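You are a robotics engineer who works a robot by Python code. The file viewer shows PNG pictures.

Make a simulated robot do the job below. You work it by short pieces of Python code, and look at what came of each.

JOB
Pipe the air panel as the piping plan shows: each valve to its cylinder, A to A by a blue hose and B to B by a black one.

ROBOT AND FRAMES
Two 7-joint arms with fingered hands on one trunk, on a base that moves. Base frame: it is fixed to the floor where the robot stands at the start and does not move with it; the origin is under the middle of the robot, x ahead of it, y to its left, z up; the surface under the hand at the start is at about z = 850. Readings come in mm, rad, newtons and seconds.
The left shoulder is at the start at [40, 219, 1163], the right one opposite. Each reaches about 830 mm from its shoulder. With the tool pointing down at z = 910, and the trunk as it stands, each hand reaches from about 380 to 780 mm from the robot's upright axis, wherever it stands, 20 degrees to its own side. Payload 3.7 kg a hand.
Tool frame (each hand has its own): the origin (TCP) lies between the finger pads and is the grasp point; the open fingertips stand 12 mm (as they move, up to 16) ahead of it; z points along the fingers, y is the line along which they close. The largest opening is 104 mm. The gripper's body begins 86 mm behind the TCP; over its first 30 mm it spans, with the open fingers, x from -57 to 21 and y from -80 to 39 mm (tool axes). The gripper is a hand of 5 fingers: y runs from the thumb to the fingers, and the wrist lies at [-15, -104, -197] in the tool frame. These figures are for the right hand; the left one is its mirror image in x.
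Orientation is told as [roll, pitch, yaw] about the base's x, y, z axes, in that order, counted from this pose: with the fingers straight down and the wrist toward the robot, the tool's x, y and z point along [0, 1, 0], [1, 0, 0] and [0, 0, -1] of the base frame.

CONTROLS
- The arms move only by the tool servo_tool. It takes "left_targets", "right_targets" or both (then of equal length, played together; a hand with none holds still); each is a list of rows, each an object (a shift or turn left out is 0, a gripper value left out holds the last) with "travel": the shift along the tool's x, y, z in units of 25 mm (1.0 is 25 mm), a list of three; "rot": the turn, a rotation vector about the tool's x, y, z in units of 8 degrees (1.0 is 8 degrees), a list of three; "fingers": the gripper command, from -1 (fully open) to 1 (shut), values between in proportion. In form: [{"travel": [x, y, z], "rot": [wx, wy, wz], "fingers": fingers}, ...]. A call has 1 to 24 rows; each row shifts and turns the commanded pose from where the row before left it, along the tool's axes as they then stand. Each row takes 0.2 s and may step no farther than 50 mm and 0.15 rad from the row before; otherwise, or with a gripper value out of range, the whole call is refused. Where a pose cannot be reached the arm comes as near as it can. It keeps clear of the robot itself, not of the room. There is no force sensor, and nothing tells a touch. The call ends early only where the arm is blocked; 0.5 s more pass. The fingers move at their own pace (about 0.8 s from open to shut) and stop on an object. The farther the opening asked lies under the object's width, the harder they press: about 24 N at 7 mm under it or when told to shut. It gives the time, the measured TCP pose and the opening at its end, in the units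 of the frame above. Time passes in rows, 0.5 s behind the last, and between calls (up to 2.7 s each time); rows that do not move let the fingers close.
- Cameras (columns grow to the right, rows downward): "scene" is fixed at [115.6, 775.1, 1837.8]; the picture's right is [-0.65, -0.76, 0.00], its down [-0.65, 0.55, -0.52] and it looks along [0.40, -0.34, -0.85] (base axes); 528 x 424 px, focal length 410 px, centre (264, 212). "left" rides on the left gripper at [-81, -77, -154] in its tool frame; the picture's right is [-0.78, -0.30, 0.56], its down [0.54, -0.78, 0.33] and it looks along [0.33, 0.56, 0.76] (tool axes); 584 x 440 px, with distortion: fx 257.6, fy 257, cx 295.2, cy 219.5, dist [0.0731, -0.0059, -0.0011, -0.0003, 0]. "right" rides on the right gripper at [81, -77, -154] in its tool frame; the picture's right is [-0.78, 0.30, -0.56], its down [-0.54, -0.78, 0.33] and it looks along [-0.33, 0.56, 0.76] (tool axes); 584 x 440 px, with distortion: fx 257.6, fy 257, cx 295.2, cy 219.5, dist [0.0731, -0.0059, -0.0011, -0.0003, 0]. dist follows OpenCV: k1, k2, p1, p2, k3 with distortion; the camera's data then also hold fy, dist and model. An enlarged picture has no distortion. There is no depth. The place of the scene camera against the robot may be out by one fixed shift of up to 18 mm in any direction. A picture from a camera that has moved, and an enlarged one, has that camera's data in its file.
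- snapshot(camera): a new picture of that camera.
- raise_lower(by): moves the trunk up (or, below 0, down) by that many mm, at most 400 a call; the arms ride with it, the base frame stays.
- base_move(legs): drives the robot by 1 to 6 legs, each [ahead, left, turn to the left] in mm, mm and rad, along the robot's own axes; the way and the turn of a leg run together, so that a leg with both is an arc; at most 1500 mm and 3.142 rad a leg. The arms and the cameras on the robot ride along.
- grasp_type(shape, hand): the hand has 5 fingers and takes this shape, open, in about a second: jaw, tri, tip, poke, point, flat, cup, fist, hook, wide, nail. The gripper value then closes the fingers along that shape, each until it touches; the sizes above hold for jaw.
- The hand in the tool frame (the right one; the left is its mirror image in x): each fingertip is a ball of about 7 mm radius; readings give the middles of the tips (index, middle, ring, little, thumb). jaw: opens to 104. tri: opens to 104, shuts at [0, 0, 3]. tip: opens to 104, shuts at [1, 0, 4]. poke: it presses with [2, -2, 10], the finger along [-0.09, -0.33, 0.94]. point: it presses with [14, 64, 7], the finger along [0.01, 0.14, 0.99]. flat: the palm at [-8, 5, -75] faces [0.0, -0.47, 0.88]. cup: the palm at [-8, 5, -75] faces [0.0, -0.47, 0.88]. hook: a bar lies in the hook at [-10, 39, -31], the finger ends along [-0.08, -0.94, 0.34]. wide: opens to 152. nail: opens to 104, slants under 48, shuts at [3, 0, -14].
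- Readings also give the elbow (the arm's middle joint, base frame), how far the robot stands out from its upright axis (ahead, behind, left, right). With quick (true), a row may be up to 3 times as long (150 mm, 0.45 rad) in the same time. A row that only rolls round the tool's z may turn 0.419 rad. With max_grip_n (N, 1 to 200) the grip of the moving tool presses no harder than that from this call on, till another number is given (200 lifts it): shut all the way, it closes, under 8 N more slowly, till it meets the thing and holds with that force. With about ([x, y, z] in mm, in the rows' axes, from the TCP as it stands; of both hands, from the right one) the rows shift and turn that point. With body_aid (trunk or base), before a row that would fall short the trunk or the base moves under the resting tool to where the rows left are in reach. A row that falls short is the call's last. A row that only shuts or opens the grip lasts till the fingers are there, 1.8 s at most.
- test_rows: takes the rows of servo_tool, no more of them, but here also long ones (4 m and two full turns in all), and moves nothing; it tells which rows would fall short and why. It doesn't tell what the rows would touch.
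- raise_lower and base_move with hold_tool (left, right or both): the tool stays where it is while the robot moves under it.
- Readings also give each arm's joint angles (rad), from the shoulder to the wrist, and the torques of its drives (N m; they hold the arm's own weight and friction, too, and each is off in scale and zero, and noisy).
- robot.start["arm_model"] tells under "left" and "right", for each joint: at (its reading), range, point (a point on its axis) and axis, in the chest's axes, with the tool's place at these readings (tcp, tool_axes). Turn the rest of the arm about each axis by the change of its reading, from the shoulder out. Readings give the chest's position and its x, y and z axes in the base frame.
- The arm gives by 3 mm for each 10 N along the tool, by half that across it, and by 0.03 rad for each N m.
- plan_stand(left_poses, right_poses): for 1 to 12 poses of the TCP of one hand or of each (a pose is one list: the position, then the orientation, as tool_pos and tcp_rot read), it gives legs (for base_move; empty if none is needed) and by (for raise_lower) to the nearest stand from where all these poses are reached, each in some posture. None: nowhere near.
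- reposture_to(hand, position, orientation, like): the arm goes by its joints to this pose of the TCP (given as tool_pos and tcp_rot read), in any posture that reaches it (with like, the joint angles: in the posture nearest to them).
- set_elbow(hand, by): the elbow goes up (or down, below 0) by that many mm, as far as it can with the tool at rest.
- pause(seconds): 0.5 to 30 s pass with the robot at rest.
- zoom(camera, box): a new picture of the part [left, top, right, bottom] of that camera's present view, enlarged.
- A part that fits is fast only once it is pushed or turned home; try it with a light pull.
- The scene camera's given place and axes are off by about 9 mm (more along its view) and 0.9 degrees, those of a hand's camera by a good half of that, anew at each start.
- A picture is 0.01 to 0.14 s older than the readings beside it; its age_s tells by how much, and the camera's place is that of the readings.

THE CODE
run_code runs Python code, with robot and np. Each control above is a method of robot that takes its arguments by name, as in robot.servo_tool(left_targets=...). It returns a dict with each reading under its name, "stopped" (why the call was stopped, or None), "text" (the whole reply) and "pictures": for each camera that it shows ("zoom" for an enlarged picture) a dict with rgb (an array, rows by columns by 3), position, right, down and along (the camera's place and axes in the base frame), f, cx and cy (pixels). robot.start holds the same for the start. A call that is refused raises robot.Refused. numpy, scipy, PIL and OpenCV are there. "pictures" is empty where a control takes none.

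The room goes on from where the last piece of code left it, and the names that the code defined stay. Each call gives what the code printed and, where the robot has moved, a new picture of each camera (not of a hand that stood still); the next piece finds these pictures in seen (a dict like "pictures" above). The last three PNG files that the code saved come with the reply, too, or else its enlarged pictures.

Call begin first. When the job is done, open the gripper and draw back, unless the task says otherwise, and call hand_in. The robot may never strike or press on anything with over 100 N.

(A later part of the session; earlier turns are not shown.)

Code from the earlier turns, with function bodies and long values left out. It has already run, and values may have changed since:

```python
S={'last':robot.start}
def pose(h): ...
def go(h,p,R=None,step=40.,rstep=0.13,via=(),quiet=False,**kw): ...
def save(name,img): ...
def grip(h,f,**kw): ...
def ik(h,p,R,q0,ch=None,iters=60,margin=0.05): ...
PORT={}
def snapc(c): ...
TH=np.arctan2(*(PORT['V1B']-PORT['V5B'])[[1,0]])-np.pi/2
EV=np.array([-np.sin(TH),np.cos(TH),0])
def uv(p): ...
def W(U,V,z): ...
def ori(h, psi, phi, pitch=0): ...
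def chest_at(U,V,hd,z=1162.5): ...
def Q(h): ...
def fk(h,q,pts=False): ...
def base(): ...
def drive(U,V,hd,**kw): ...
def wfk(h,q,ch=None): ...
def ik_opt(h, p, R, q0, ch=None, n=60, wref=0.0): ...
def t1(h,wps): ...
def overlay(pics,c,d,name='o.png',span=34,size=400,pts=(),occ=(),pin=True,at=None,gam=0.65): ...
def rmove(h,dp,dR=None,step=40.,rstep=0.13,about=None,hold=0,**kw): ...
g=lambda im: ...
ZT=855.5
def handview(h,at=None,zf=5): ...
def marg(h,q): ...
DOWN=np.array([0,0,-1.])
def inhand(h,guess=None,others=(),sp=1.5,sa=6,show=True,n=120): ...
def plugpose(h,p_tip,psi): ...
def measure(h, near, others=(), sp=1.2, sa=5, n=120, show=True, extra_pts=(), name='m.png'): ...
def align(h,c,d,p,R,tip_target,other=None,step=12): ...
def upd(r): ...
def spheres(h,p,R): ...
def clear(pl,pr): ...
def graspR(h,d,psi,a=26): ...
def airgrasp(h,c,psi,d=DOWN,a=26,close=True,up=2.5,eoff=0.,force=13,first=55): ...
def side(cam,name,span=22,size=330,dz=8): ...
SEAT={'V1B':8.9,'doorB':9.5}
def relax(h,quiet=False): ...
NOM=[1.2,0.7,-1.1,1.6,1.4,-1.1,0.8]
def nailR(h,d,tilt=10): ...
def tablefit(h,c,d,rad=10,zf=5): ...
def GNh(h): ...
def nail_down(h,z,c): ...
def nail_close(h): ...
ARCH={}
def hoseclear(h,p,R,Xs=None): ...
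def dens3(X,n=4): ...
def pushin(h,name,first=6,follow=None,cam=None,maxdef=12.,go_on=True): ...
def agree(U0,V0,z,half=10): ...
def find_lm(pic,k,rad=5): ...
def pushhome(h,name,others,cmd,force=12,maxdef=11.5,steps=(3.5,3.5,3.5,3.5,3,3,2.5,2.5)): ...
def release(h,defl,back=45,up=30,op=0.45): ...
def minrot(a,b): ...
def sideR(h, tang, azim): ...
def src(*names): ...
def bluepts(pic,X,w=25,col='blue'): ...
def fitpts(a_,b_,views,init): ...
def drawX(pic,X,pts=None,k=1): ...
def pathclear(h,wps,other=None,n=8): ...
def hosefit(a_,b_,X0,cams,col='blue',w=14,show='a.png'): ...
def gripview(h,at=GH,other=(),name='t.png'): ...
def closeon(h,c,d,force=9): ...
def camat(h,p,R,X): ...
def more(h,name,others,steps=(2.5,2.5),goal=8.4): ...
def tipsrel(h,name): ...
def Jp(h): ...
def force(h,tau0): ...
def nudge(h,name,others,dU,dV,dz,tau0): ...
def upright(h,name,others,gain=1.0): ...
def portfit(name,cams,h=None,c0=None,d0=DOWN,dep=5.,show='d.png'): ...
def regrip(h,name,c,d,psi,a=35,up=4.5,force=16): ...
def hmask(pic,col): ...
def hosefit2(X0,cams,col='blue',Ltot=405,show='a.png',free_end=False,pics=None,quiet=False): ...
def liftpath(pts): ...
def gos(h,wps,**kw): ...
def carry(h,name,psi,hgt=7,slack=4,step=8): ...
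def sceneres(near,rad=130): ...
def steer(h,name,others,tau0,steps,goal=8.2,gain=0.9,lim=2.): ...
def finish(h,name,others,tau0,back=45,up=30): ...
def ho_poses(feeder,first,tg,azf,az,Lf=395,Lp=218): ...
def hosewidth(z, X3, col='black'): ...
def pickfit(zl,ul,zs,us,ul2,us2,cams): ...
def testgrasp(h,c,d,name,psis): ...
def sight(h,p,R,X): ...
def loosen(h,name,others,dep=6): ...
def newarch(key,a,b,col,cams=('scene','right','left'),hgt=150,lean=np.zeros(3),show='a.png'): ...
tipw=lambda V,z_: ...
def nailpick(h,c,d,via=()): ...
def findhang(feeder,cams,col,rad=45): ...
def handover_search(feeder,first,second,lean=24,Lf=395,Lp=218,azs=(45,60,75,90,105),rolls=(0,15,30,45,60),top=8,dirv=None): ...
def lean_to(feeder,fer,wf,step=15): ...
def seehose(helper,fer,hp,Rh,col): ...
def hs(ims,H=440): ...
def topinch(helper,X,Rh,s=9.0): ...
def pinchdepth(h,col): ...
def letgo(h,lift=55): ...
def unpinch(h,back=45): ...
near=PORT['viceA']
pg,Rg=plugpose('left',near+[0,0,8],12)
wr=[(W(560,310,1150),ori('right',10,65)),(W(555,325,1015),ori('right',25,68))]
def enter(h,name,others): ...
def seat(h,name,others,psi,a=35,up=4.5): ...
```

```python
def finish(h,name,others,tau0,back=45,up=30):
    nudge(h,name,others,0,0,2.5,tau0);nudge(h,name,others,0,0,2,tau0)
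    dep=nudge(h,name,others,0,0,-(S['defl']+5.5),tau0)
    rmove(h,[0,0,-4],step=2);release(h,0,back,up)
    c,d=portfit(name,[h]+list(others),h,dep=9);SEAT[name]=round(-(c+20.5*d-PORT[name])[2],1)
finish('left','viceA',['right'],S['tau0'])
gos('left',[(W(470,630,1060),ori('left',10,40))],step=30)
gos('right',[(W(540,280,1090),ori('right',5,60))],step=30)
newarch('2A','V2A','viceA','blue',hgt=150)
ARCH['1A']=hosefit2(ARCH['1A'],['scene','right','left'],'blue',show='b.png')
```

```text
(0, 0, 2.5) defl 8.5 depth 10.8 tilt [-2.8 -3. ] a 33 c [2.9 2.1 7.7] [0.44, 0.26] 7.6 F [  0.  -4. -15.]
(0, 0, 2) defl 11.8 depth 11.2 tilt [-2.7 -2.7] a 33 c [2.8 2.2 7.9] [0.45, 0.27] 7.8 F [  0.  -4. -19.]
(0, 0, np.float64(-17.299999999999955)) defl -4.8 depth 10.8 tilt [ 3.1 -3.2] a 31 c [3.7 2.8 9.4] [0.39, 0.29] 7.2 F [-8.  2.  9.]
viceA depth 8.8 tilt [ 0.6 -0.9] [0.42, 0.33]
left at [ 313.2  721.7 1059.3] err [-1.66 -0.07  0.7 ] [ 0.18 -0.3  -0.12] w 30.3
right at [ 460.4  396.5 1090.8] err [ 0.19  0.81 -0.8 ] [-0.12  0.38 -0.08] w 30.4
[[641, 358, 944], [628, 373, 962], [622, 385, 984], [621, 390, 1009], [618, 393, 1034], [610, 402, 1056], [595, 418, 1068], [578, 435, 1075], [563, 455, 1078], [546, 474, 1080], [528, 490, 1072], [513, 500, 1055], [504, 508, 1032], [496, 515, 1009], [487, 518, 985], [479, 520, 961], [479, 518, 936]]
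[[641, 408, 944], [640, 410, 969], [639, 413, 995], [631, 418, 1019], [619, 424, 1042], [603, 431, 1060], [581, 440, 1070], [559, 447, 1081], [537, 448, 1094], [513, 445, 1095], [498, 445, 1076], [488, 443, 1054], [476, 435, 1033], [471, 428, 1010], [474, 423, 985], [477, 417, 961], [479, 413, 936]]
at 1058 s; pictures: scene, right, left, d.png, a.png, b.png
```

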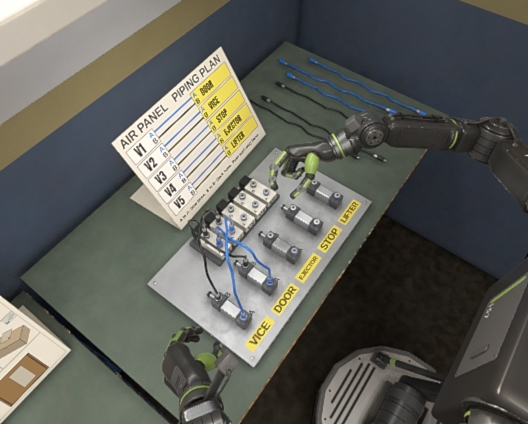

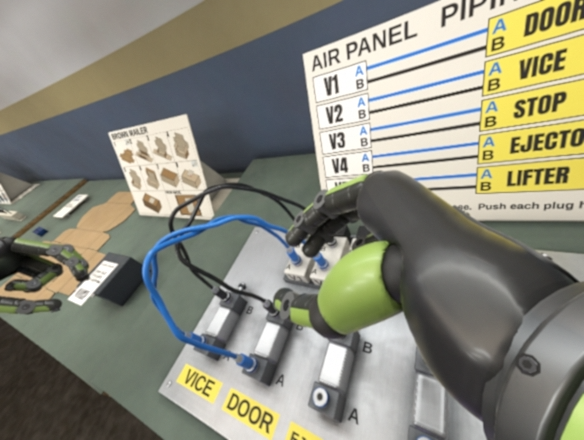

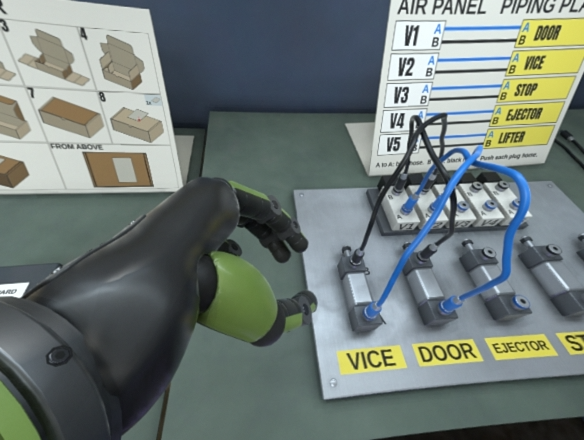

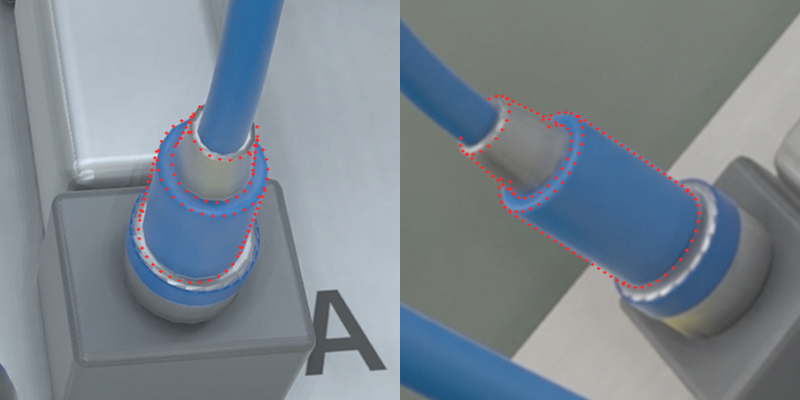

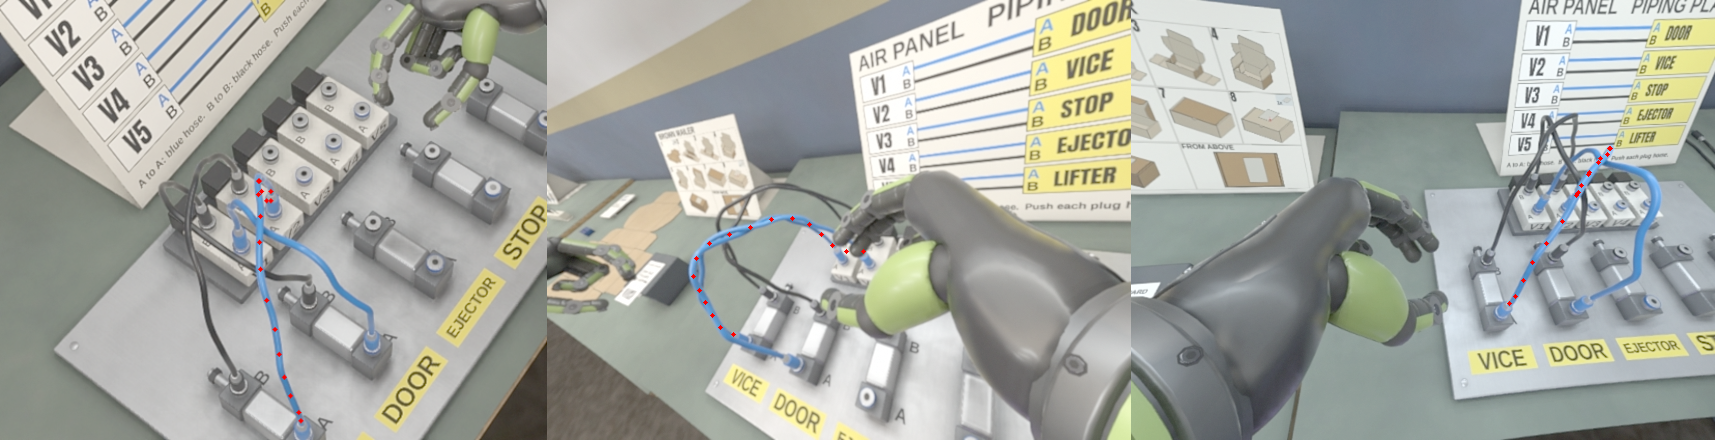

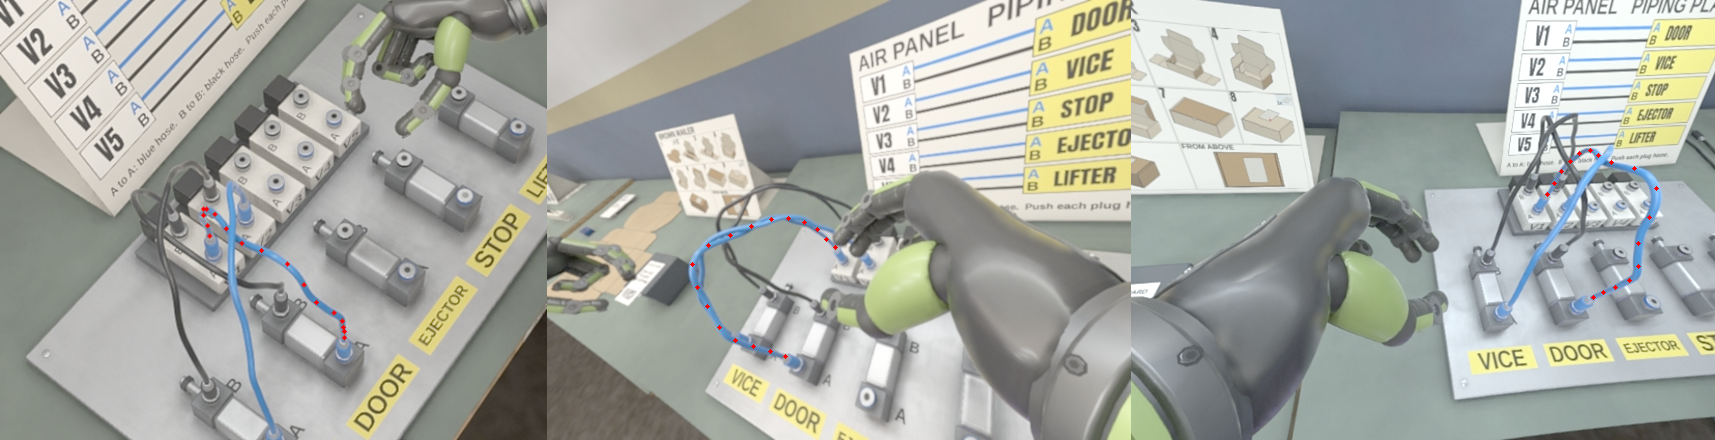

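```python
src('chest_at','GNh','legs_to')
print({k:v for k,v in S['last'].items() if 'stand' in k or 'chest' in k or 'elbow' in k or 'reach' in k or 'out' in k})
print(uv(wfk('left',Q('left'))[2][1]),uv(wfk('right',Q('right'))[2][1]))
js=wfk('left',Q('left'))[2];print(np.linalg.norm(js[3]-js[1]),np.linalg.norm(js[5]-js[3]),np.linalg.norm(pose('left')[0]-js[5]))
```

```text
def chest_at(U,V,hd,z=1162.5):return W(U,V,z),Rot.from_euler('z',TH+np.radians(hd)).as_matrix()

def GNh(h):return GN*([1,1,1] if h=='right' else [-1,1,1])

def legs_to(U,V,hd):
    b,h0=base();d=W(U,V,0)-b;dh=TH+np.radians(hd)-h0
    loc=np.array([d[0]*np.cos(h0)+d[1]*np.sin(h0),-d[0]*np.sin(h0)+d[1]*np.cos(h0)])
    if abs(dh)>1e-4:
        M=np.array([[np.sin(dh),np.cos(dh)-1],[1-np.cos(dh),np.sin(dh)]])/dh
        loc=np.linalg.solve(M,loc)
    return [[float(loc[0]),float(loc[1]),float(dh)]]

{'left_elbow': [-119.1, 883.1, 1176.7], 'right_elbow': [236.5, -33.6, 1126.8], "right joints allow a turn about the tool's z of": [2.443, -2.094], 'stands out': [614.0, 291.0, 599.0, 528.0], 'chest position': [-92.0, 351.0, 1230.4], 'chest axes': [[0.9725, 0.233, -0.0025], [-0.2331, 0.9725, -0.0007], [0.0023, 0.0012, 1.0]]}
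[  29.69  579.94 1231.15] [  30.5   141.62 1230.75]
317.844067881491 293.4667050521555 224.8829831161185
at 1058 s; pictures: none, as the robot has not moved
```

```python
HOSES={'k2':(518,-92),'k3':(454,-129),'k4':(449,-230),'b1':(448,-276),'b2':(513,-332),'b3':(432,-377)}
def nailRrev(h,d,tilt=10):return nailR(h,-d,tilt)
Rn=nailRrev('left',W(-1,0,0));print(uv(Rn[:,0]),uv(Rn[:,1]),uv(Rn[:,2]))
for nm,(U,V) in HOSES.items():
    pn=W(U,V,ZT)-Rn@GNh('left');res=[]
    for bV in (200,150,100,50,0,-50,-100):
        best=None
        for hd in (0,-15,-30,-45):
            for cz in (1230,1130):
                ch=chest_at(30,bV,hd,cz);wr=pn+Rn@[15,-104,-197]
                if np.linalg.norm(wr-(ch[0]+ch[1]@[40,219,0]))>595:continue
                q,ok=ik_opt('left',pn,Rn,np.array(NOM),ch)
                if ok and (best is None or marg('left',q)>best[0]):best=(round(marg('left',q),2),hd,cz,q.round(1).tolist())
        if best:res.append((bV,best))
    print(nm,res[:3])
```

```text
[0.98 0.   0.17] [ 0. -1.  0.] [ 0.17 -0.   -0.98]
k2 [(200, (np.float64(1.0), -45, 1230, [0.9, 0.7, -1.2, 1.5, 0.9, -0.8, 0.0])), (150, (np.float64(0.91), -30, 1130, [1.2, 0.5, -1.3, 1.6, 1.1, -1.0, -0.1])), (100, (np.float64(0.95), -30, 1230, [0.9, 0.6, -1.3, 1.6, 1.0, -0.8, -0.2]))]
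k3 [(200, (np.float64(0.93), -45, 1230, [0.9, 0.5, -1.2, 1.6, 0.7, -0.9, 0.2])), (150, (np.float64(0.8), -30, 1130, [1.2, 0.4, -1.4, 1.6, 1.0, -1.0, 0.2])), (100, (np.float64(0.85), -30, 1230, [0.9, 0.5, -1.3, 1.7, 0.8, -0.9, 0.1]))]
k4 [(200, (np.float64(0.68), -45, 1130, [1.3, 0.3, -1.4, 1.3, 1.0, -1.0, 0.2])), (150, (np.float64(0.84), -45, 1130, [1.2, 0.4, -1.4, 1.5, 0.9, -1.0, 0.3])), (100, (np.float64(0.92), -45, 1230, [0.9, 0.5, -1.3, 1.6, 0.7, -0.9, 0.2]))]
b1 [(200, (np.float64(0.52), -45, 1130, [1.3, 0.1, -1.4, 1.0, 1.0, -0.9, 0.1])), (150, (np.float64(0.7), -45, 1130, [1.3, 0.3, -1.4, 1.3, 1.0, -1.0, 0.2])), (100, (np.float64(0.86), -45, 1130, [1.2, 0.5, -1.4, 1.5, 0.9, -1.0, 0.3]))]
b2 [(150, (np.float64(0.46), -45, 1130, [1.3, 0.1, -1.3, 0.7, 1.2, -0.9, -0.2])), (100, (np.float64(0.68), -45, 1130, [1.3, 0.3, -1.3, 1.1, 1.1, -0.9, -0.0])), (50, (np.float64(0.85), -45, 1130, [1.2, 0.4, -1.3, 1.3, 1.0, -1.0, 0.0]))]
b3 [(150, (np.float64(0.27), -45, 1130, [1.4, -0.1, -1.5, 0.6, 1.2, -0.8, -0.0])), (100, (np.float64(0.51), -45, 1130, [1.3, 0.1, -1.4, 1.1, 1.0, -0.9, 0.2])), (50, (np.float64(0.69), -45, 1130, [1.3, 0.3, -1.4, 1.3, 0.9, -1.0, 0.3]))]
at 1058 s; pictures: none, as the robot has not moved
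```

```python
def armclear(h,q,ch=None):
    p,R,js=wfk(h,q,ch);Y=np.vstack([dens3(x) for x in ARCH.values()]);o=[]
    for a_,b_,r in((js[1],js[3],70),(js[3],js[5],58)):
        P=a_+(b_-a_)*np.linspace(0,1,8)[:,None];o.append(round(np.linalg.norm(P[:,None]-Y,axis=2).min()-r))
    return o,uv(js[3]).round().astype(int).tolist()
def bpose():
    b,h0=base();return uv(b)[0],uv(b)[1],np.degrees(h0-TH)
def rf(x,y,z,at=None):
    U,V,hd=at or bpose();a=np.radians(hd);return W(U+x*np.cos(a)-y*np.sin(a),V+x*np.sin(a)+y*np.cos(a),z)
wl=[(W(470,630,1240),ori('left',0,30)),(rf(480,200,1260),ori('left',-30,10))]
wr=[(W(520,230,1230),ori('right',5,55)),(rf(430,-230,1290),ori('right',0,50))]
print(pathclear('left',wl),pathclear('right',wr))
gos('right',wr,step=35);gos('left',wl,step=35);relax('left');relax('right')
print(S['last']['stands out'],armclear('left',Q('left')),armclear('right',Q('right')))
for at in ((30,130,-30),(30,100,-45)):
    ch=chest_at(*at,1230)
    for h in('left','right'):
        p,R,js=wfk(h,Q(h),ch);A,r=spheres(h,p,R);print(at,h,uv(p).round(),'elbow',uv(js[3]).round(),'min V',round(min((A@EV-r).min(),js[3]@EV-80)),armclear(h,Q(h),ch))
```

```text
[(325, 108), (305, 188)] [(326, 126), (399, 235)]
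right at [ 376.8  223.7 1288.8] err [-0.62  0.19  1.2 ] [0.27 0.01 0.2 ] w 30.4
left at [ 324.1  654.8 1260.5] err [-0.28 -1.19 -0.5 ] [0.17 0.07 0.39] w 30.3
left relax [ 1.51  0.78 -0.68  1.68  1.54 -1.76  0.38] -> [ 1.94  0.96 -1.33  1.67  1.84 -1.42  0.34] aim [ 1.95  0.96 -1.36  1.67  1.84 -1.39  0.32] dz 75
right relax [ 1.42  1.33 -0.75  1.95  1.92 -1.18  1.01] -> [ 1.42  1.33 -0.75  1.95  1.92 -1.18  1.01] aim [ 1.33  1.29 -0.64  1.94  1.87 -1.22  1.03] dz -9
[539.0, 293.0, 538.0, 596.0] ([421, 374], [210, 827, 1306]) ([501, 548], [118, -165, 1228])
(30, 130, -30) left [ 539.   65. 1265.] elbow [ 455.  422. 1308.] min V 21 ([153, 165], [455, 422, 1308])
(30, 130, -30) right [ 282. -286. 1294.] elbow [-122. -390. 1231.] min V -470 ([689, 905], [-122, -390, 1231])
(30, 100, -45) left [ 505.  -95. 1265.] elbow [ 516.  272. 1308.] min V -145 ([204, 217], [516, 272, 1308])
(30, 100, -45) right [ 165. -367. 1294.] elbow [-252. -362. 1231.] min V -470 ([727, 989], [-252, -362, 1231])
at 1066 s; pictures: scene, right, left
```

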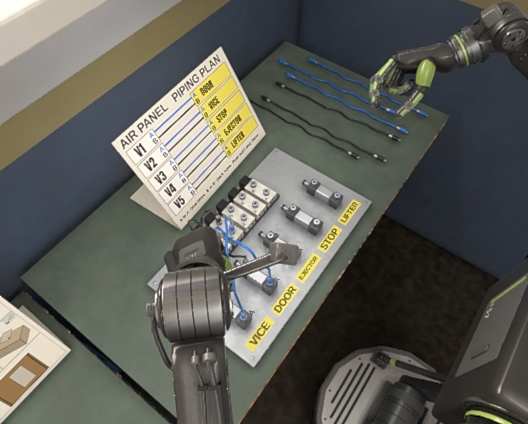

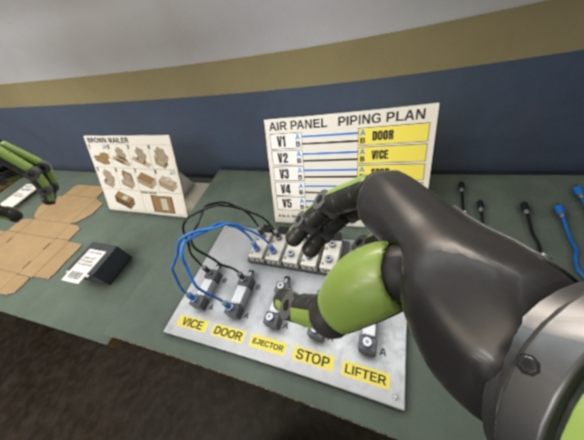

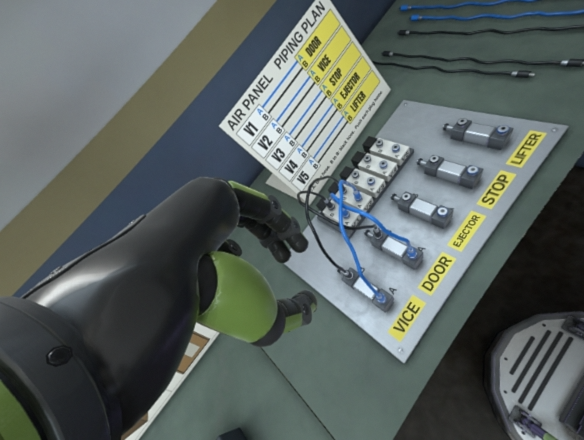

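```python
upd(robot.set_elbow(hand='right',by=-170.));print(Q('right'),S['last']['stands out'],uv(np.array(S['last']['right_elbow'])))
def selfmotion(h,p,R,q0,ch=None,n=25,st=0.12):
    q,ok=ik(h,p,R,q0,ch);out=[q] if ok else []
    if not ok:return out
    for sg in(1,-1):
        qq=q;prev=None
        for i in range(n):
            pt,Rt,js,ax=fk(h,qq,True);J=np.vstack([np.cross(ax,pt-js).T/300,ax.T]);nv=np.linalg.svd(J)[2][-1]
            nv=nv*(np.sign(nv@prev) if prev is not None else sg*np.sign(nv[2]));prev=nv
            qq,ok=ik(h,p,R,qq+st*nv,ch)
            if not ok or marg(h,qq)<0.1:break
            out.append(qq)
    return out
for at in ((30,150,-35),(30,80,-35),(30,50,-20)):
    ch=chest_at(*at,1230);pn=W(518,-92,ZT)-Rn@GNh('left')
    qs=sorted(selfmotion('left',pn,Rn,np.array([0.9,0.6,-1.3,1.6,1.0,-0.8,-0.2]),ch),key=lambda q:wfk('left',q,ch)[2][3][2])
    print(at,[(round(marg('left',q),2),armclear('left',q,ch)) for q in qs[::5]])
    p,R,js=wfk('right',Q('right'),ch);A,r=spheres('right',p,R);print('   right min V',round(min((A@EV-r).min(),js[3]@EV-80)),uv(js[3]).round())
```

```text
!! right hand out of reach, approached as far as the arm can: row 1
[ 1.05  0.59  0.19  1.95  1.38 -2.    1.07] [540.0, 291.0, 540.0, 464.0] [ 264.49  -38.42 1117.3 ]
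(30, 150, -35) [(np.float64(0.35), ([207, 219], [299, 204, 952])), (np.float64(0.17), ([250, 267], [266, 165, 958])), (np.float64(0.67), ([114, 126], [372, 267, 976])), (np.float64(0.87), ([70, 82], [428, 296, 1025])), (np.float64(0.98), ([75, 87], [468, 300, 1085])), (np.float64(0.8), ([101, 113], [492, 284, 1148])), (np.float64(0.4), ([154, 166], [498, 252, 1207])), (np.float64(0.14), ([199, 215], [491, 219, 1246]))]
   right min V -416 [  26. -336. 1117.]
(30, 80, -35) [(np.float64(0.41), ([243, 255], [280, 172, 934])), (np.float64(0.22), ([290, 299], [251, 126, 940])), (np.float64(0.7), ([152, 164], [340, 240, 953])), (np.float64(0.82), ([88, 100], [399, 284, 1000])), (np.float64(0.82), ([70, 82], [446, 299, 1060])), (np.float64(0.82), ([88, 100], [477, 294, 1118])), (np.float64(0.64), ([121, 133], [497, 272, 1175])), (np.float64(0.3), ([173, 185], [504, 240, 1224])), (np.float64(0.1), ([212, 224], [502, 212, 1253]))]
   right min V -486 [  26. -406. 1117.]
(30, 50, -20) [(np.float64(0.32), ([257, 267], [268, 164, 950])), (np.float64(0.15), ([306, 306], [244, 120, 956])), (np.float64(0.68), ([148, 160], [340, 250, 984])), (np.float64(0.86), ([100, 112], [388, 282, 1037])), (np.float64(0.93), ([98, 110], [426, 289, 1099])), (np.float64(0.66), ([128, 140], [450, 272, 1165])), (np.float64(0.27), ([188, 200], [458, 232, 1228]))]
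   right min V -500 [ 152. -420. 1117.]
at 1068 s; pictures: scene
```

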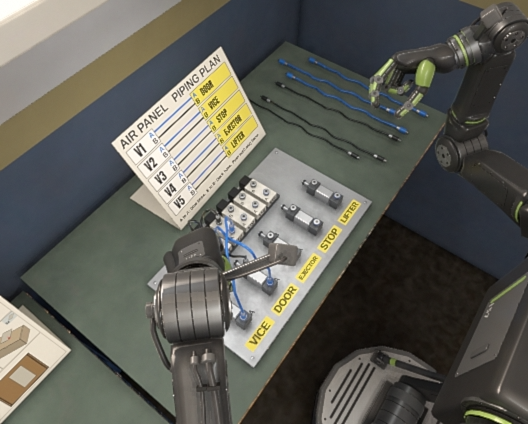

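```python
drive(20,250,-15);drive(25,155,-35)
print(S['last']['stands out'],uv(np.array(S['last']['right_elbow'])),uv(pose('left')[0]))
upd(robot.grasp_type(shape='nail',hand='left'));grip('left',0.55)
c=W(518,-92,ZT);d=W(-1,0,0);Rn=nailRrev('left',d);wps=[(W(520,-60,1100),ori('left',-80,0)),(c+[0,0,60]-Rn@GNh('left'),Rn)]
print(t1('left',wps),pathclear('left',wps),Q('left'))
```

```text
base [ 22.91 250.29] -15.1 None
base [ 21.69 156.94] -34.9 None
[540.0, 291.0, 539.0, 465.0] [  20.7  -327.57 1117.5 ] [ 529.9    45.98 1260.7 ]
every row is in reach [(292, 379), (292, 342)] [ 1.94  0.96 -1.33  1.67  1.83 -1.41  0.34]
at 1076 s; pictures: scene, right, left
```

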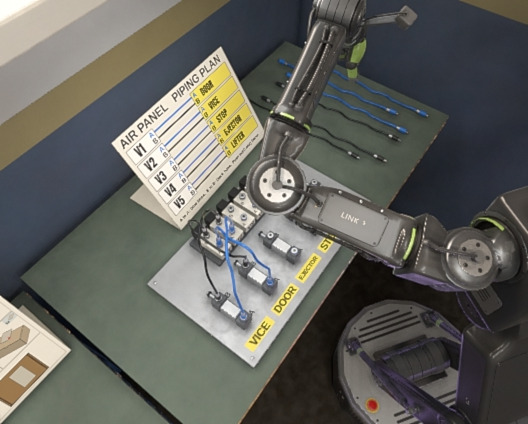

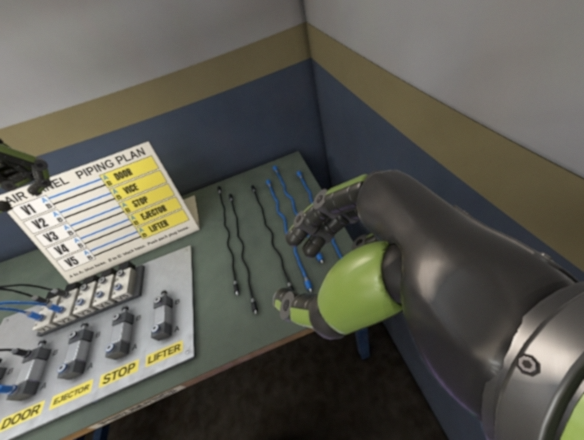

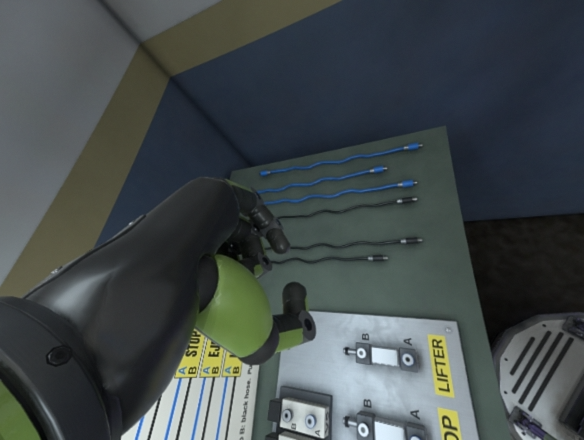

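```python
gos('left',wps[:1],step=30);print(Q('left'),armclear('left',Q('left')))
gos('left',wps[1:],step=25);print(Q('left'),armclear('left',Q('left')))
z,c,d,s=tablefit('left',c,d,12);print(uv(c),uv(d),s);overlay([z],c,d,size=450,span=40)
```

```text
left at [ 521.1   61.7 1099.9] err [-1.32  0.2   0.1 ] [-0.09  0.21  0.12] w 22.8
[ 1.65  0.74 -1.47  1.71  1.52 -1.08  0.21] ([127, 139], [499, 333, 1256])
left at [529.1  31.9 899.3] err [ 1.2  -0.39  2.19] [ 0.   -0.5   0.03] w 22.8
[ 1.34  0.62 -1.66  1.59  1.13 -0.72  0.12] ([95, 107], [494, 298, 1166])
[524.9  -91.67 855.5 ] [-1.  0.  0.] [0.36]
at 1081 s; pictures: scene, left, o.png
```

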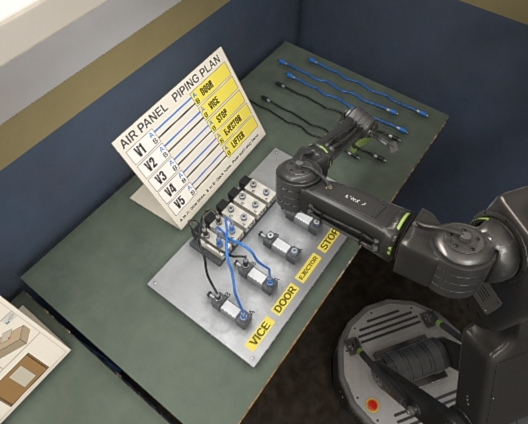

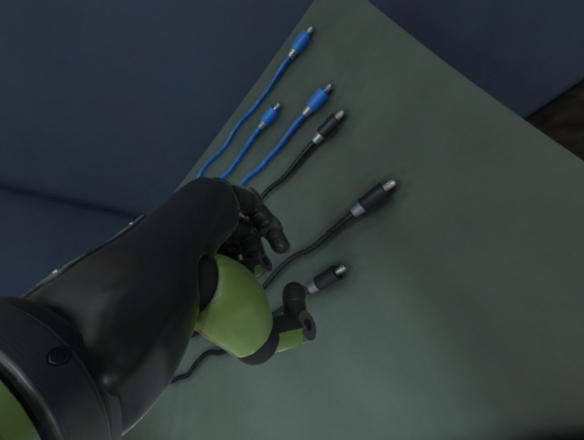

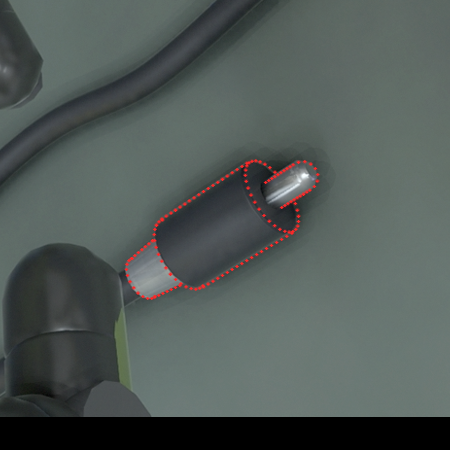

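```python
def nailpick2(h,c,d):
    Rn=nailRrev(h,d);w=(c+[0,0,30]-Rn@GNh(h),Rn);tx=t1(h,[w,(w[0]-[0,0,32],Rn)])
    if 'every row' not in tx:raise RuntimeError(tx)
    go(h,*w,step=15);z,c,d,s=tablefit(h,c,d,5);print(uv(c),uv(d),s,armclear(h,Q(h)));S['d']=d
    if s[0]<0.27:overlay([z],c,d);raise RuntimeError('unsure')
    z,gz=nail_down(h,z,c)
    if gz>859.5:raise RuntimeError('not down')
    nail_close(h)
nailpick2('left',c,d)
```

```text
left at [536.9  31.8 873.4] err [ 0.04  1.62 -1.91] [-0.02  0.32  0.02] w 22.8
[524.41 -91.67 855.5 ] [-1.  0.  0.] [0.31] ([96, 108], [491, 292, 1155])
above [ 0.37 -0.42 -8.77] 864.4 [0.39]
down at 858.2
w 11.7
w 9.6 [-3.4, 10.9, -13.6] [-3.6, -12.7, -15.6]
at 1088 s; pictures: scene, left, t.png
```

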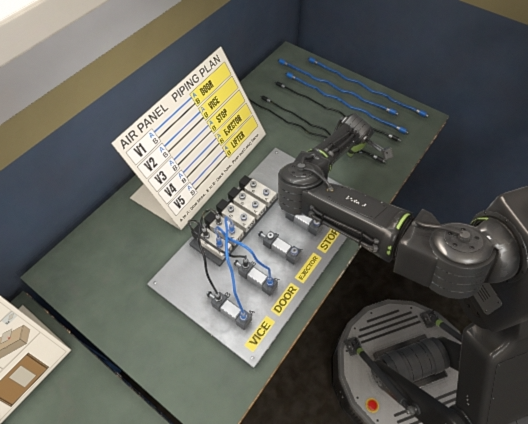

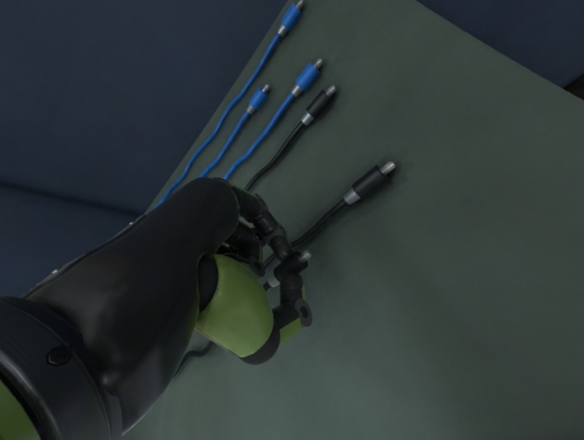

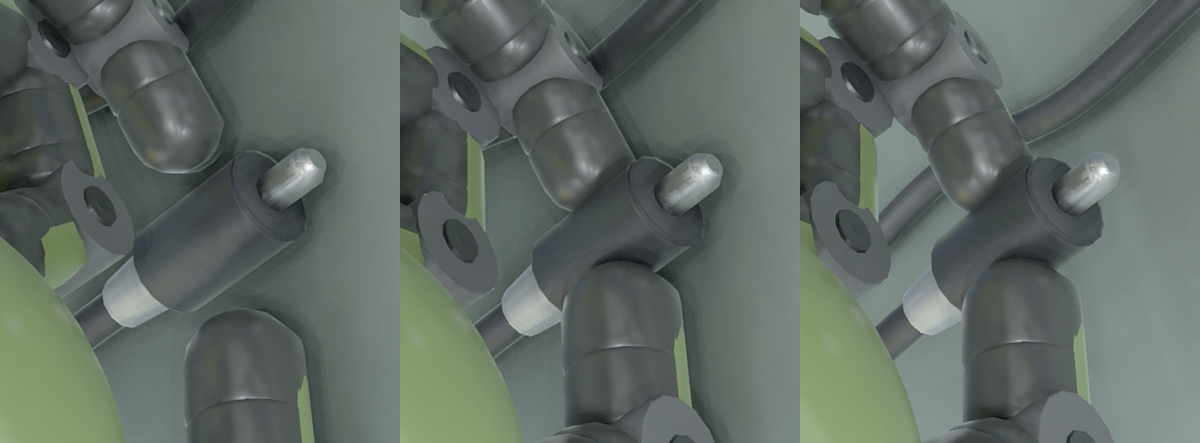

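```python
wps=liftpath([(545,-90,1000,-90,15),(575,-90,1130,-78,40),(605,-85,1220,-55,55),(620,-80,1320,-32,65),(610,-70,1420,-10,72)])
print(t1('left',wps),pathclear('left',wps))
def liftrun(wps):
    ims=[]
    for w in wps:
        gos('left',[w],step=22,rstep=0.08,quiet=True);ims.append(g(handview('left',GNh('left'),5)['rgb'])[:,92:492]);print(uv(pose('left')[0]).round(),S['last']['left_grip_width'],Q('left'),armclear('left',Q('left')))
        if S['last']['left_grip_width']<3.5:break
    save('t.png',hs(ims,330))
liftrun(wps)
```

```text
every row is in reach [(346, 329), (349, 347), (382, 349), (386, 349), (397, 369)]
[ 546.  -91. 1000.] 9.5 [ 1.43  0.59 -1.46  1.24  1.91 -1.03 -0.36] ([117, 129], [498, 286, 1192])
[ 576.  -88. 1130.] 9.5 [ 1.53  0.52 -1.29  0.85  2.19 -1.35 -0.21] ([158, 170], [497, 261, 1228])
[ 604.  -88. 1221.] 9.5 [ 1.57  0.67 -1.21  1.04  2.21 -1.13  0.26] ([128, 140], [501, 312, 1241])
[ 619.  -77. 1319.] 9.3 [ 1.72  0.84 -1.28  1.35  1.97 -0.81  0.92] ([126, 138], [493, 367, 1274])
[ 610.  -72. 1421.] 9.5 [ 2.    0.87 -1.4   1.58  1.4  -0.8   1.81] ([174, 186], [477, 386, 1328])
at 1098 s; pictures: scene, left, t.png
```

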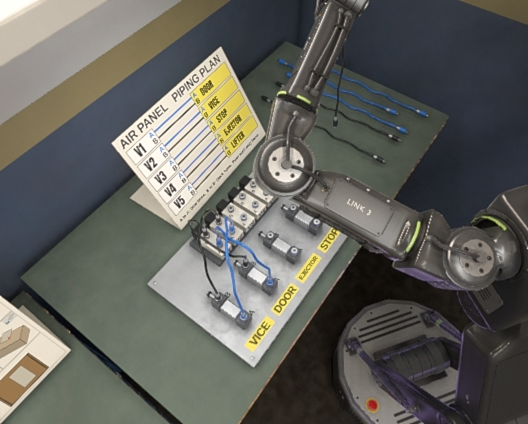

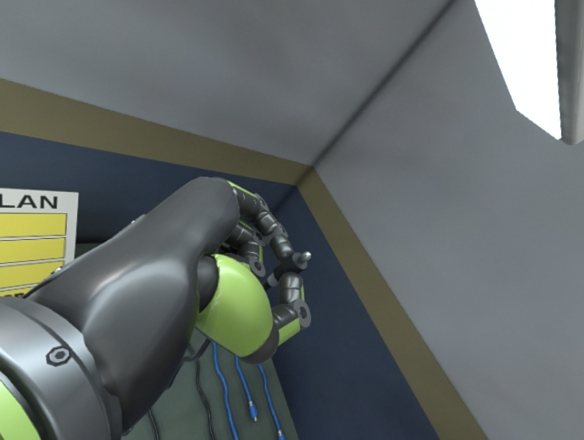

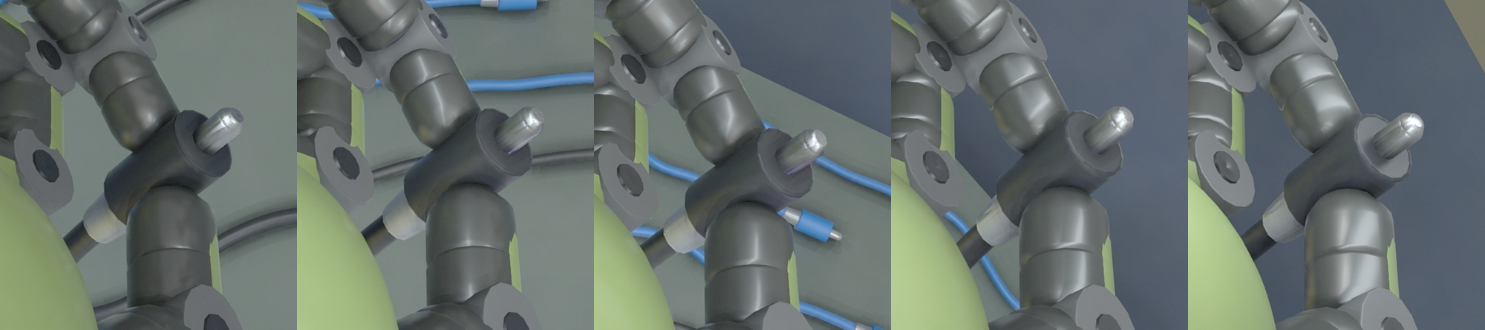

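```python
drive(25,200,-18);print(uv(pose('left')[0]))
drive(35,285,0,hold_tool='left');print(uv(pose('left')[0]),Q('left'),uv(pose('right')[0]),Q('right'))
def hangpos(h):
    p,R=pose(h);return p+R@(GNh(h)+[22,0,0])-[0,0,424]
print(uv(hangpos('left')))
SCO=snapc('scene')['position']
def scenevis(X,qs,ch=None):
    v=X-SCO;L=np.linalg.norm(v);v=v/L;best=1e9
    for h,q in qs.items():
        p,R,js=wfk(h,q,ch);A,r=spheres(h,p,R);P=[(A,r)] if h=='left' else [(A[6:],r[6:])]
        for a_,b_,rr in((js[1],js[3],80),(js[3],js[5],60)):P.append((a_+(b_-a_)*np.linspace(0,1,10)[:,None],np.full(10,rr)))
        for A,r in P:best=min(best,(np.linalg.norm(np.cross(A-SCO,v),axis=1)-r).min())
    return round(best)
for psi in (-10,10,30,50,70):
    for ph in (72,):
        R=ori('left',psi,ph);p=PORT['V3B']+[0,0,455]-R@(GNh('left')+[22,0,0]);q,ok=ik_opt('left',p,R,Q('left'))
        print(psi,ok,q.round(1),scenevis(PORT['V3B'],{'left':q}),uv(wfk('left',q)[2][3]).round())
```

```text
base [ 25.85 199.53] -17.8 None
[ 655.62  148.9  1418.8 ]
base [ 35.47 288.83] -0.3 None
[ 654.89  151.02 1419.9 ] [ 1.95  0.22 -1.38  1.17  1.41 -0.67  1.77] [ 466.25   48.47 1288.9 ] [ 1.03  0.59  0.2   1.96  1.38 -2.    1.07]
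[652.49 170.77 982.02]
-10 True [ 1.6  0.3 -0.8  0.9  1.8 -1.   0.8] -21 [ 385.  588. 1266.]
10 True [ 1.6  0.5 -1.   1.3  1.3 -0.8  1.5] -45 [ 371.  626. 1268.]
30 True [ 1.6  0.4 -1.   1.5  0.8 -1.1  2. ] -25 [ 377.  612. 1266.]
50 True [ 1.6  0.3 -1.   1.5  0.4 -1.4  2.3] 9 [ 390.  566. 1269.]
70 True [ 1.8  0.1 -1.2  1.3  0.3 -1.7  2.5] 26 [ 391.  517. 1305.]
at 1105 s; pictures: scene, right, left
```

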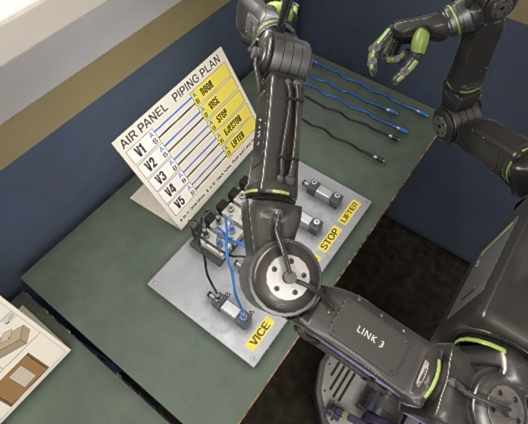

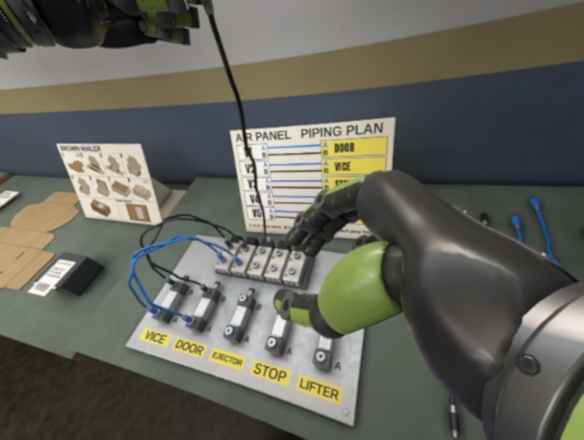

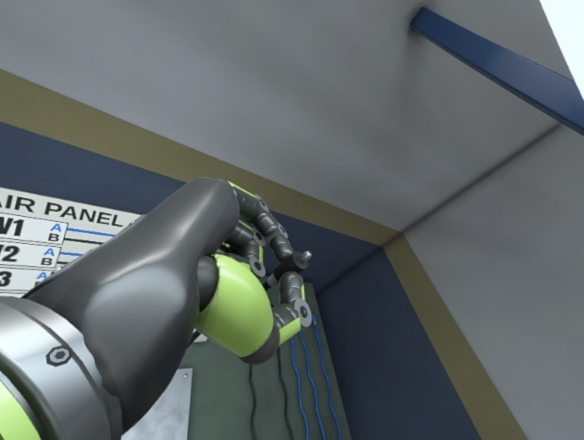

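```python
def feedscan(name,psis=(20,35,50,65),ph=72):
    for psi in psis:
        R=ori('left',psi,ph);p=PORT[name]+[0,0,455]-R@(GNh('left')+[22,0,0])
        qs=sorted(selfmotion('left',p,R,Q('left')),key=lambda q:wfk('left',q)[2][3][2])
        print(psi,[(int(wfk('left',q)[2][3][2]),round(float(marg('left',q)),2),scenevis(PORT[name],{'left':q}),min(armclear('left',q)[0])) for q in qs[::4]])
feedscan('V3B')
```

```text
20 [(1169, 0.25, 0, 75), (1172, 0.14, 10, 83), (1191, 0.57, -28, 113), (1227, 0.75, -37, 165), (1273, 0.87, -42, 216), (1323, 0.93, -40, 246), (1372, 0.82, -38, 264), (1420, 0.48, -29, 273), (1459, 0.18, -11, 274)]
35 [(1161, 0.18, 40, 76), (1169, 0.35, 20, 76), (1197, 0.56, 0, 112), (1240, 0.72, -12, 168), (1292, 0.77, -17, 220), (1345, 0.6, -14, 252), (1398, 0.42, -5, 271), (1446, 0.23, 11, 278)]
50 [(1164, 0.14, 73, 83), (1183, 0.35, 43, 82), (1220, 0.51, 21, 119), (1269, 0.58, 9, 175), (1323, 0.49, 6, 230), (1378, 0.31, 11, 264), (1430, 0.15, 26, 285)]
65 [(1181, 0.13, 90, 93), (1207, 0.31, 59, 94), (1247, 0.33, 36, 129), (1296, 0.38, 24, 181), (1349, 0.32, 22, 236), (1400, 0.15, 25, 276)]
at 1105 s; pictures: none, as the robot has not moved
```

```python
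def feedpose(X,psi,ph=72):
    R=ori('left',psi,ph);return np.array(X)+[0,0,424]-R@(GNh('left')+[22,0,0]),R
wps=[feedpose(W(665,200,980),35),feedpose(W(683,285,977),55)]
gos('left',wps,step=10,rstep=0.05);print(Q('left'),uv(np.array(S['last']['left_elbow'])))
upd(robot.set_elbow(hand='left',by=float(1215-S['last']['left_elbow'][2])));print(Q('left'),scenevis(PORT['V3B'],{'left':Q('left')}))
Rg=graspR('right',DOWN,5,46);wr=[(W(560,100,1150),ori('right',0,48)),(W(675,215,1010),Rg)];print(t1('right',wr),pathclear('right',wr))
gos('right',wr,step=30);relax('right');upd(robot.pause(seconds=2))
c,d=findhang('left',['right','scene'],'black',30)
```

```text
left at [ 616.5  429.5 1415.8] err [ 0.6  -1.6  -0.99] [ 0.07 -0.13 -0.15] w 8.7
[ 2.13  0.23 -1.63  1.34  0.84 -1.28  2.67] [ 346.79  554.63 1398.5 ]
[ 1.48 -0.18 -0.45  1.33 -0.14 -1.58  1.88] 66
every row is in reach [(209, 301), (204, 136)]
right at [ 607.1  366.7 1008.2] err [-0.13 -1.4   1.8 ] [ 0.01 -0.06 -0.02] w 30.4
right relax [ 0.82  0.26 -0.36  1.28  1.   -1.15  0.47] -> [ 1.07  0.55 -1.    1.28  1.41 -0.77  0.65] aim [ 1.08  0.54 -1.01  1.27  1.42 -0.77  0.64] dz 73
[682.4  284.84 980.59] [-0. -0. -1.] [0.48, 0.44] [0. 0.] offset [ -17.   11. -433.]
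at 1122 s; pictures: scene, right, left, f.png
```

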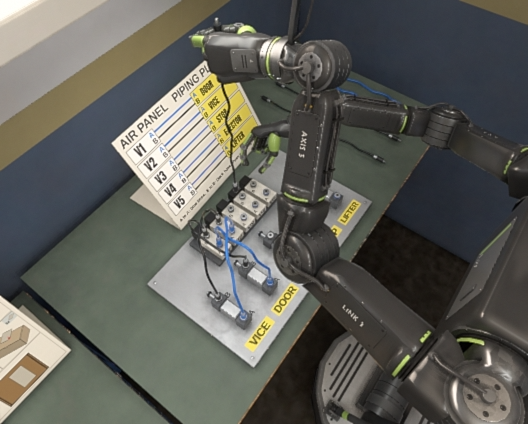

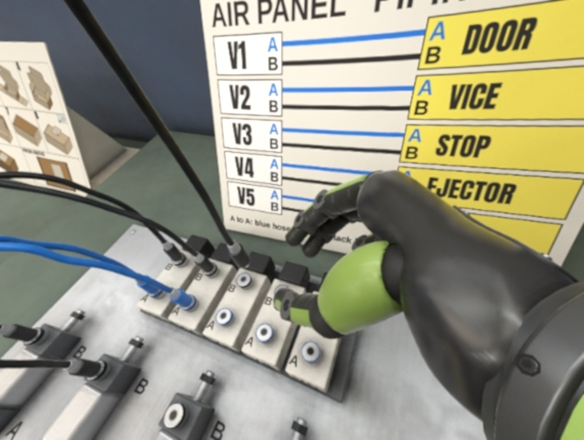

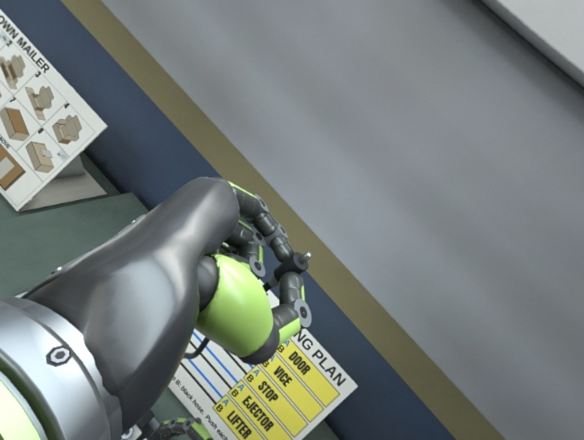

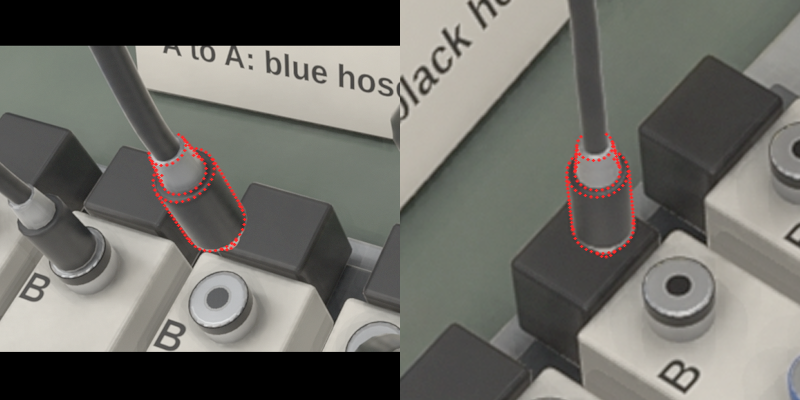

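```python
def enter1(name,psi):
    near=PORT[name];h='right';carry(h,name,psi,slack=7);c,d,p,R=measure(h,near,['scene'])
    align(h,c,d,p,R,near+[0,0,3.3]);rmove('left',[0,0,-6],step=6);c,d,p,R=measure(h,near,['scene'],sp=1.0,sa=4,n=160)
    if abs(d[2])<np.cos(np.radians(3.5)):align(h,c,d,p,R,near+[0,0,3]);c,d,p,R=measure(h,near,['scene'])
    t,cmd=pushin(h,name,go_on=False);S['tau0']=np.array(S['last'][h+'_joint torques'][:4]);S['defl']=t[2]-cmd
    rmove('left',[0,0,-4],step=4);save('t.png',side('scene',name));print(armclear('left',Q('left')));return t
res=airgrasp('right',c,5,DOWN,a=46,eoff=-0.3,up=1.5,force=9,first=45)
if res is not None:t=enter1('V3B',5)
```

```text
right at [614.5 391.7 983.1] err [-1.45 -2.05  0.13] [ 0.03 -0.11  0.1 ] w 30.4
[683.22 287.1  979.37] [-0.02 -0.04 -1.  ] [0.46]
[684.72 285.77 979.24] [ 0.01  0.   -1.  ] [0.47]
off e,y,d [1.  1.  1.9] [0.46]
[[9.1, 6.8, 4.1], [-9.2, 8.1, 5.1], [-25.4, -3.9, -65.3], [-37.4, -5.4, -69.9], [0.5, -12.8, 3.7]]
right in hand [-2.66  1.79  7.07] [-0.63 -0.04  0.78] a=38.9 [0.41] w 3.0
left [ 698.  299. 1370.] err [ 0.5 -0.7  0.9] [0. 0. 0.] w 8.5 [ 1.42  0.01 -0.63  1.48  0.01 -1.59  2.02]
right [683. 305. 946.] err [ 0.1  0.2 -0.3] [ 0.2 -0.1 -0.4] w 5.1 [ 1.09  0.33 -1.16  1.16  1.11 -0.66  0.83]
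 reg right [ 0.74  0.   -1.25] ['v3B', 'V3A', 'v3A', 'v2B', 'v4A', 'v2A'] res 0.5
right in hand [ 0.31 -0.1   1.75] [-0.57 -0.06  0.82] [0.45, 0.4] w 5.1 | tip-port [-2.49 -0.61 12.66] tilt [-1.2  3.8]
 reg right [ 0.12 -0.02 -0.78] ['v3B', 'V3A', 'v3A', 'v2B', 'v4A', 'v2A'] res 0.4
right in hand [0.43 0.07 1.38] [-0.59 -0.03  0.81] [0.43, 0.38] w 5.4 | tip-port [ 1.05 -0.53  3.66] tilt [ 1.5 -1.2]
 centred [ 0.29 -0.07  1.86] 4
cmd -4.1 [ 1.19 -0.27 -1.58] [17.38, -0.02, 3.65, 2.08] 5.0
first step: not clearly in
([86, 98], [396, 493, 1187])
at 1138 s; pictures: scene, right, left, m.png, _s.png, t.png
```

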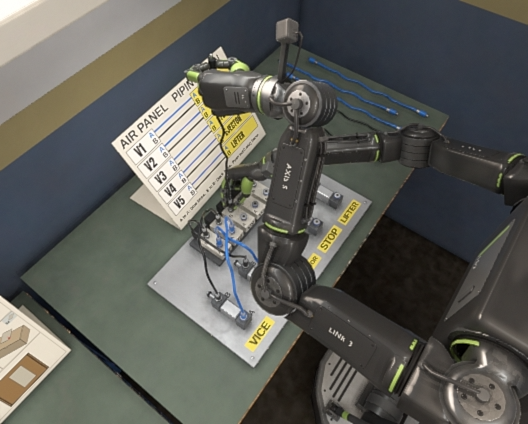

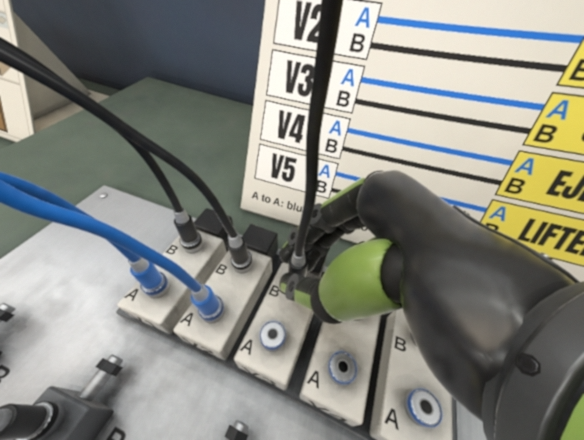

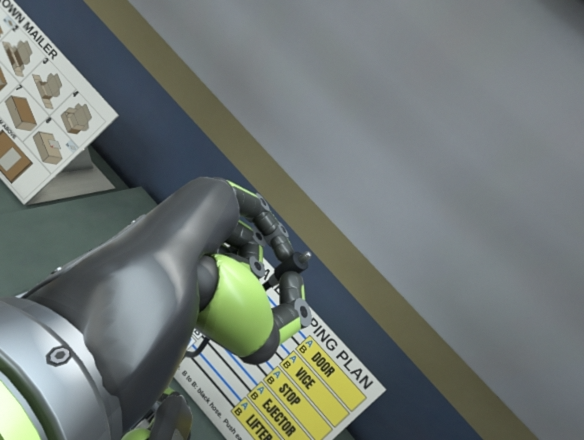

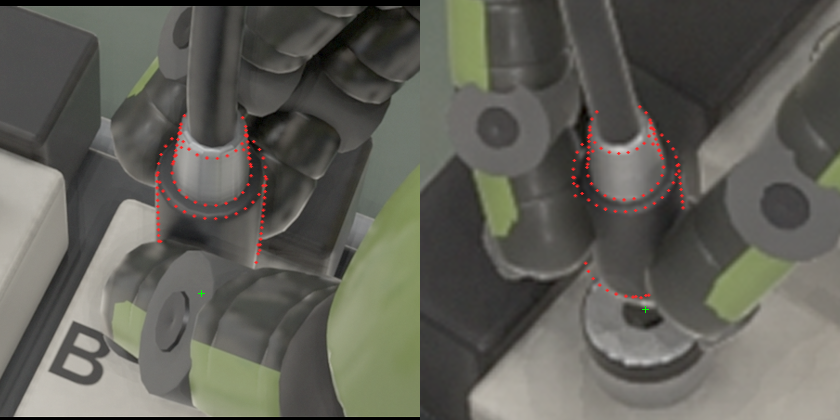

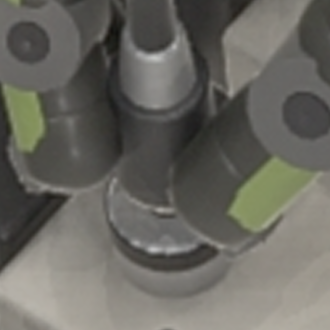

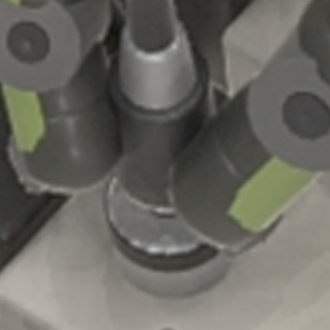

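```python
dep=steer('right','V3B',['scene'],S['tau0'],(2.5,2.5),goal=4.5,gain=0.7,lim=1.3);save('t.png',side('scene','V3B'))
```

```text
[0. 0.] 2.5 defl 4.6 depth 2.2 tilt [ 0.  -1.9] a 37 mid 9.9 [0.45, 0.37] 3.7 F [ 7.  4. -6.]
[ 0. -0.] 2.5 defl 5.5 depth 2.8 tilt [-0.6 -2. ] a 37 mid 8.7 [0.44, 0.37] 4.1 F [ 7.  5. -7.]
at 1139 s; pictures: scene, m.png, _s.png, t.png
```

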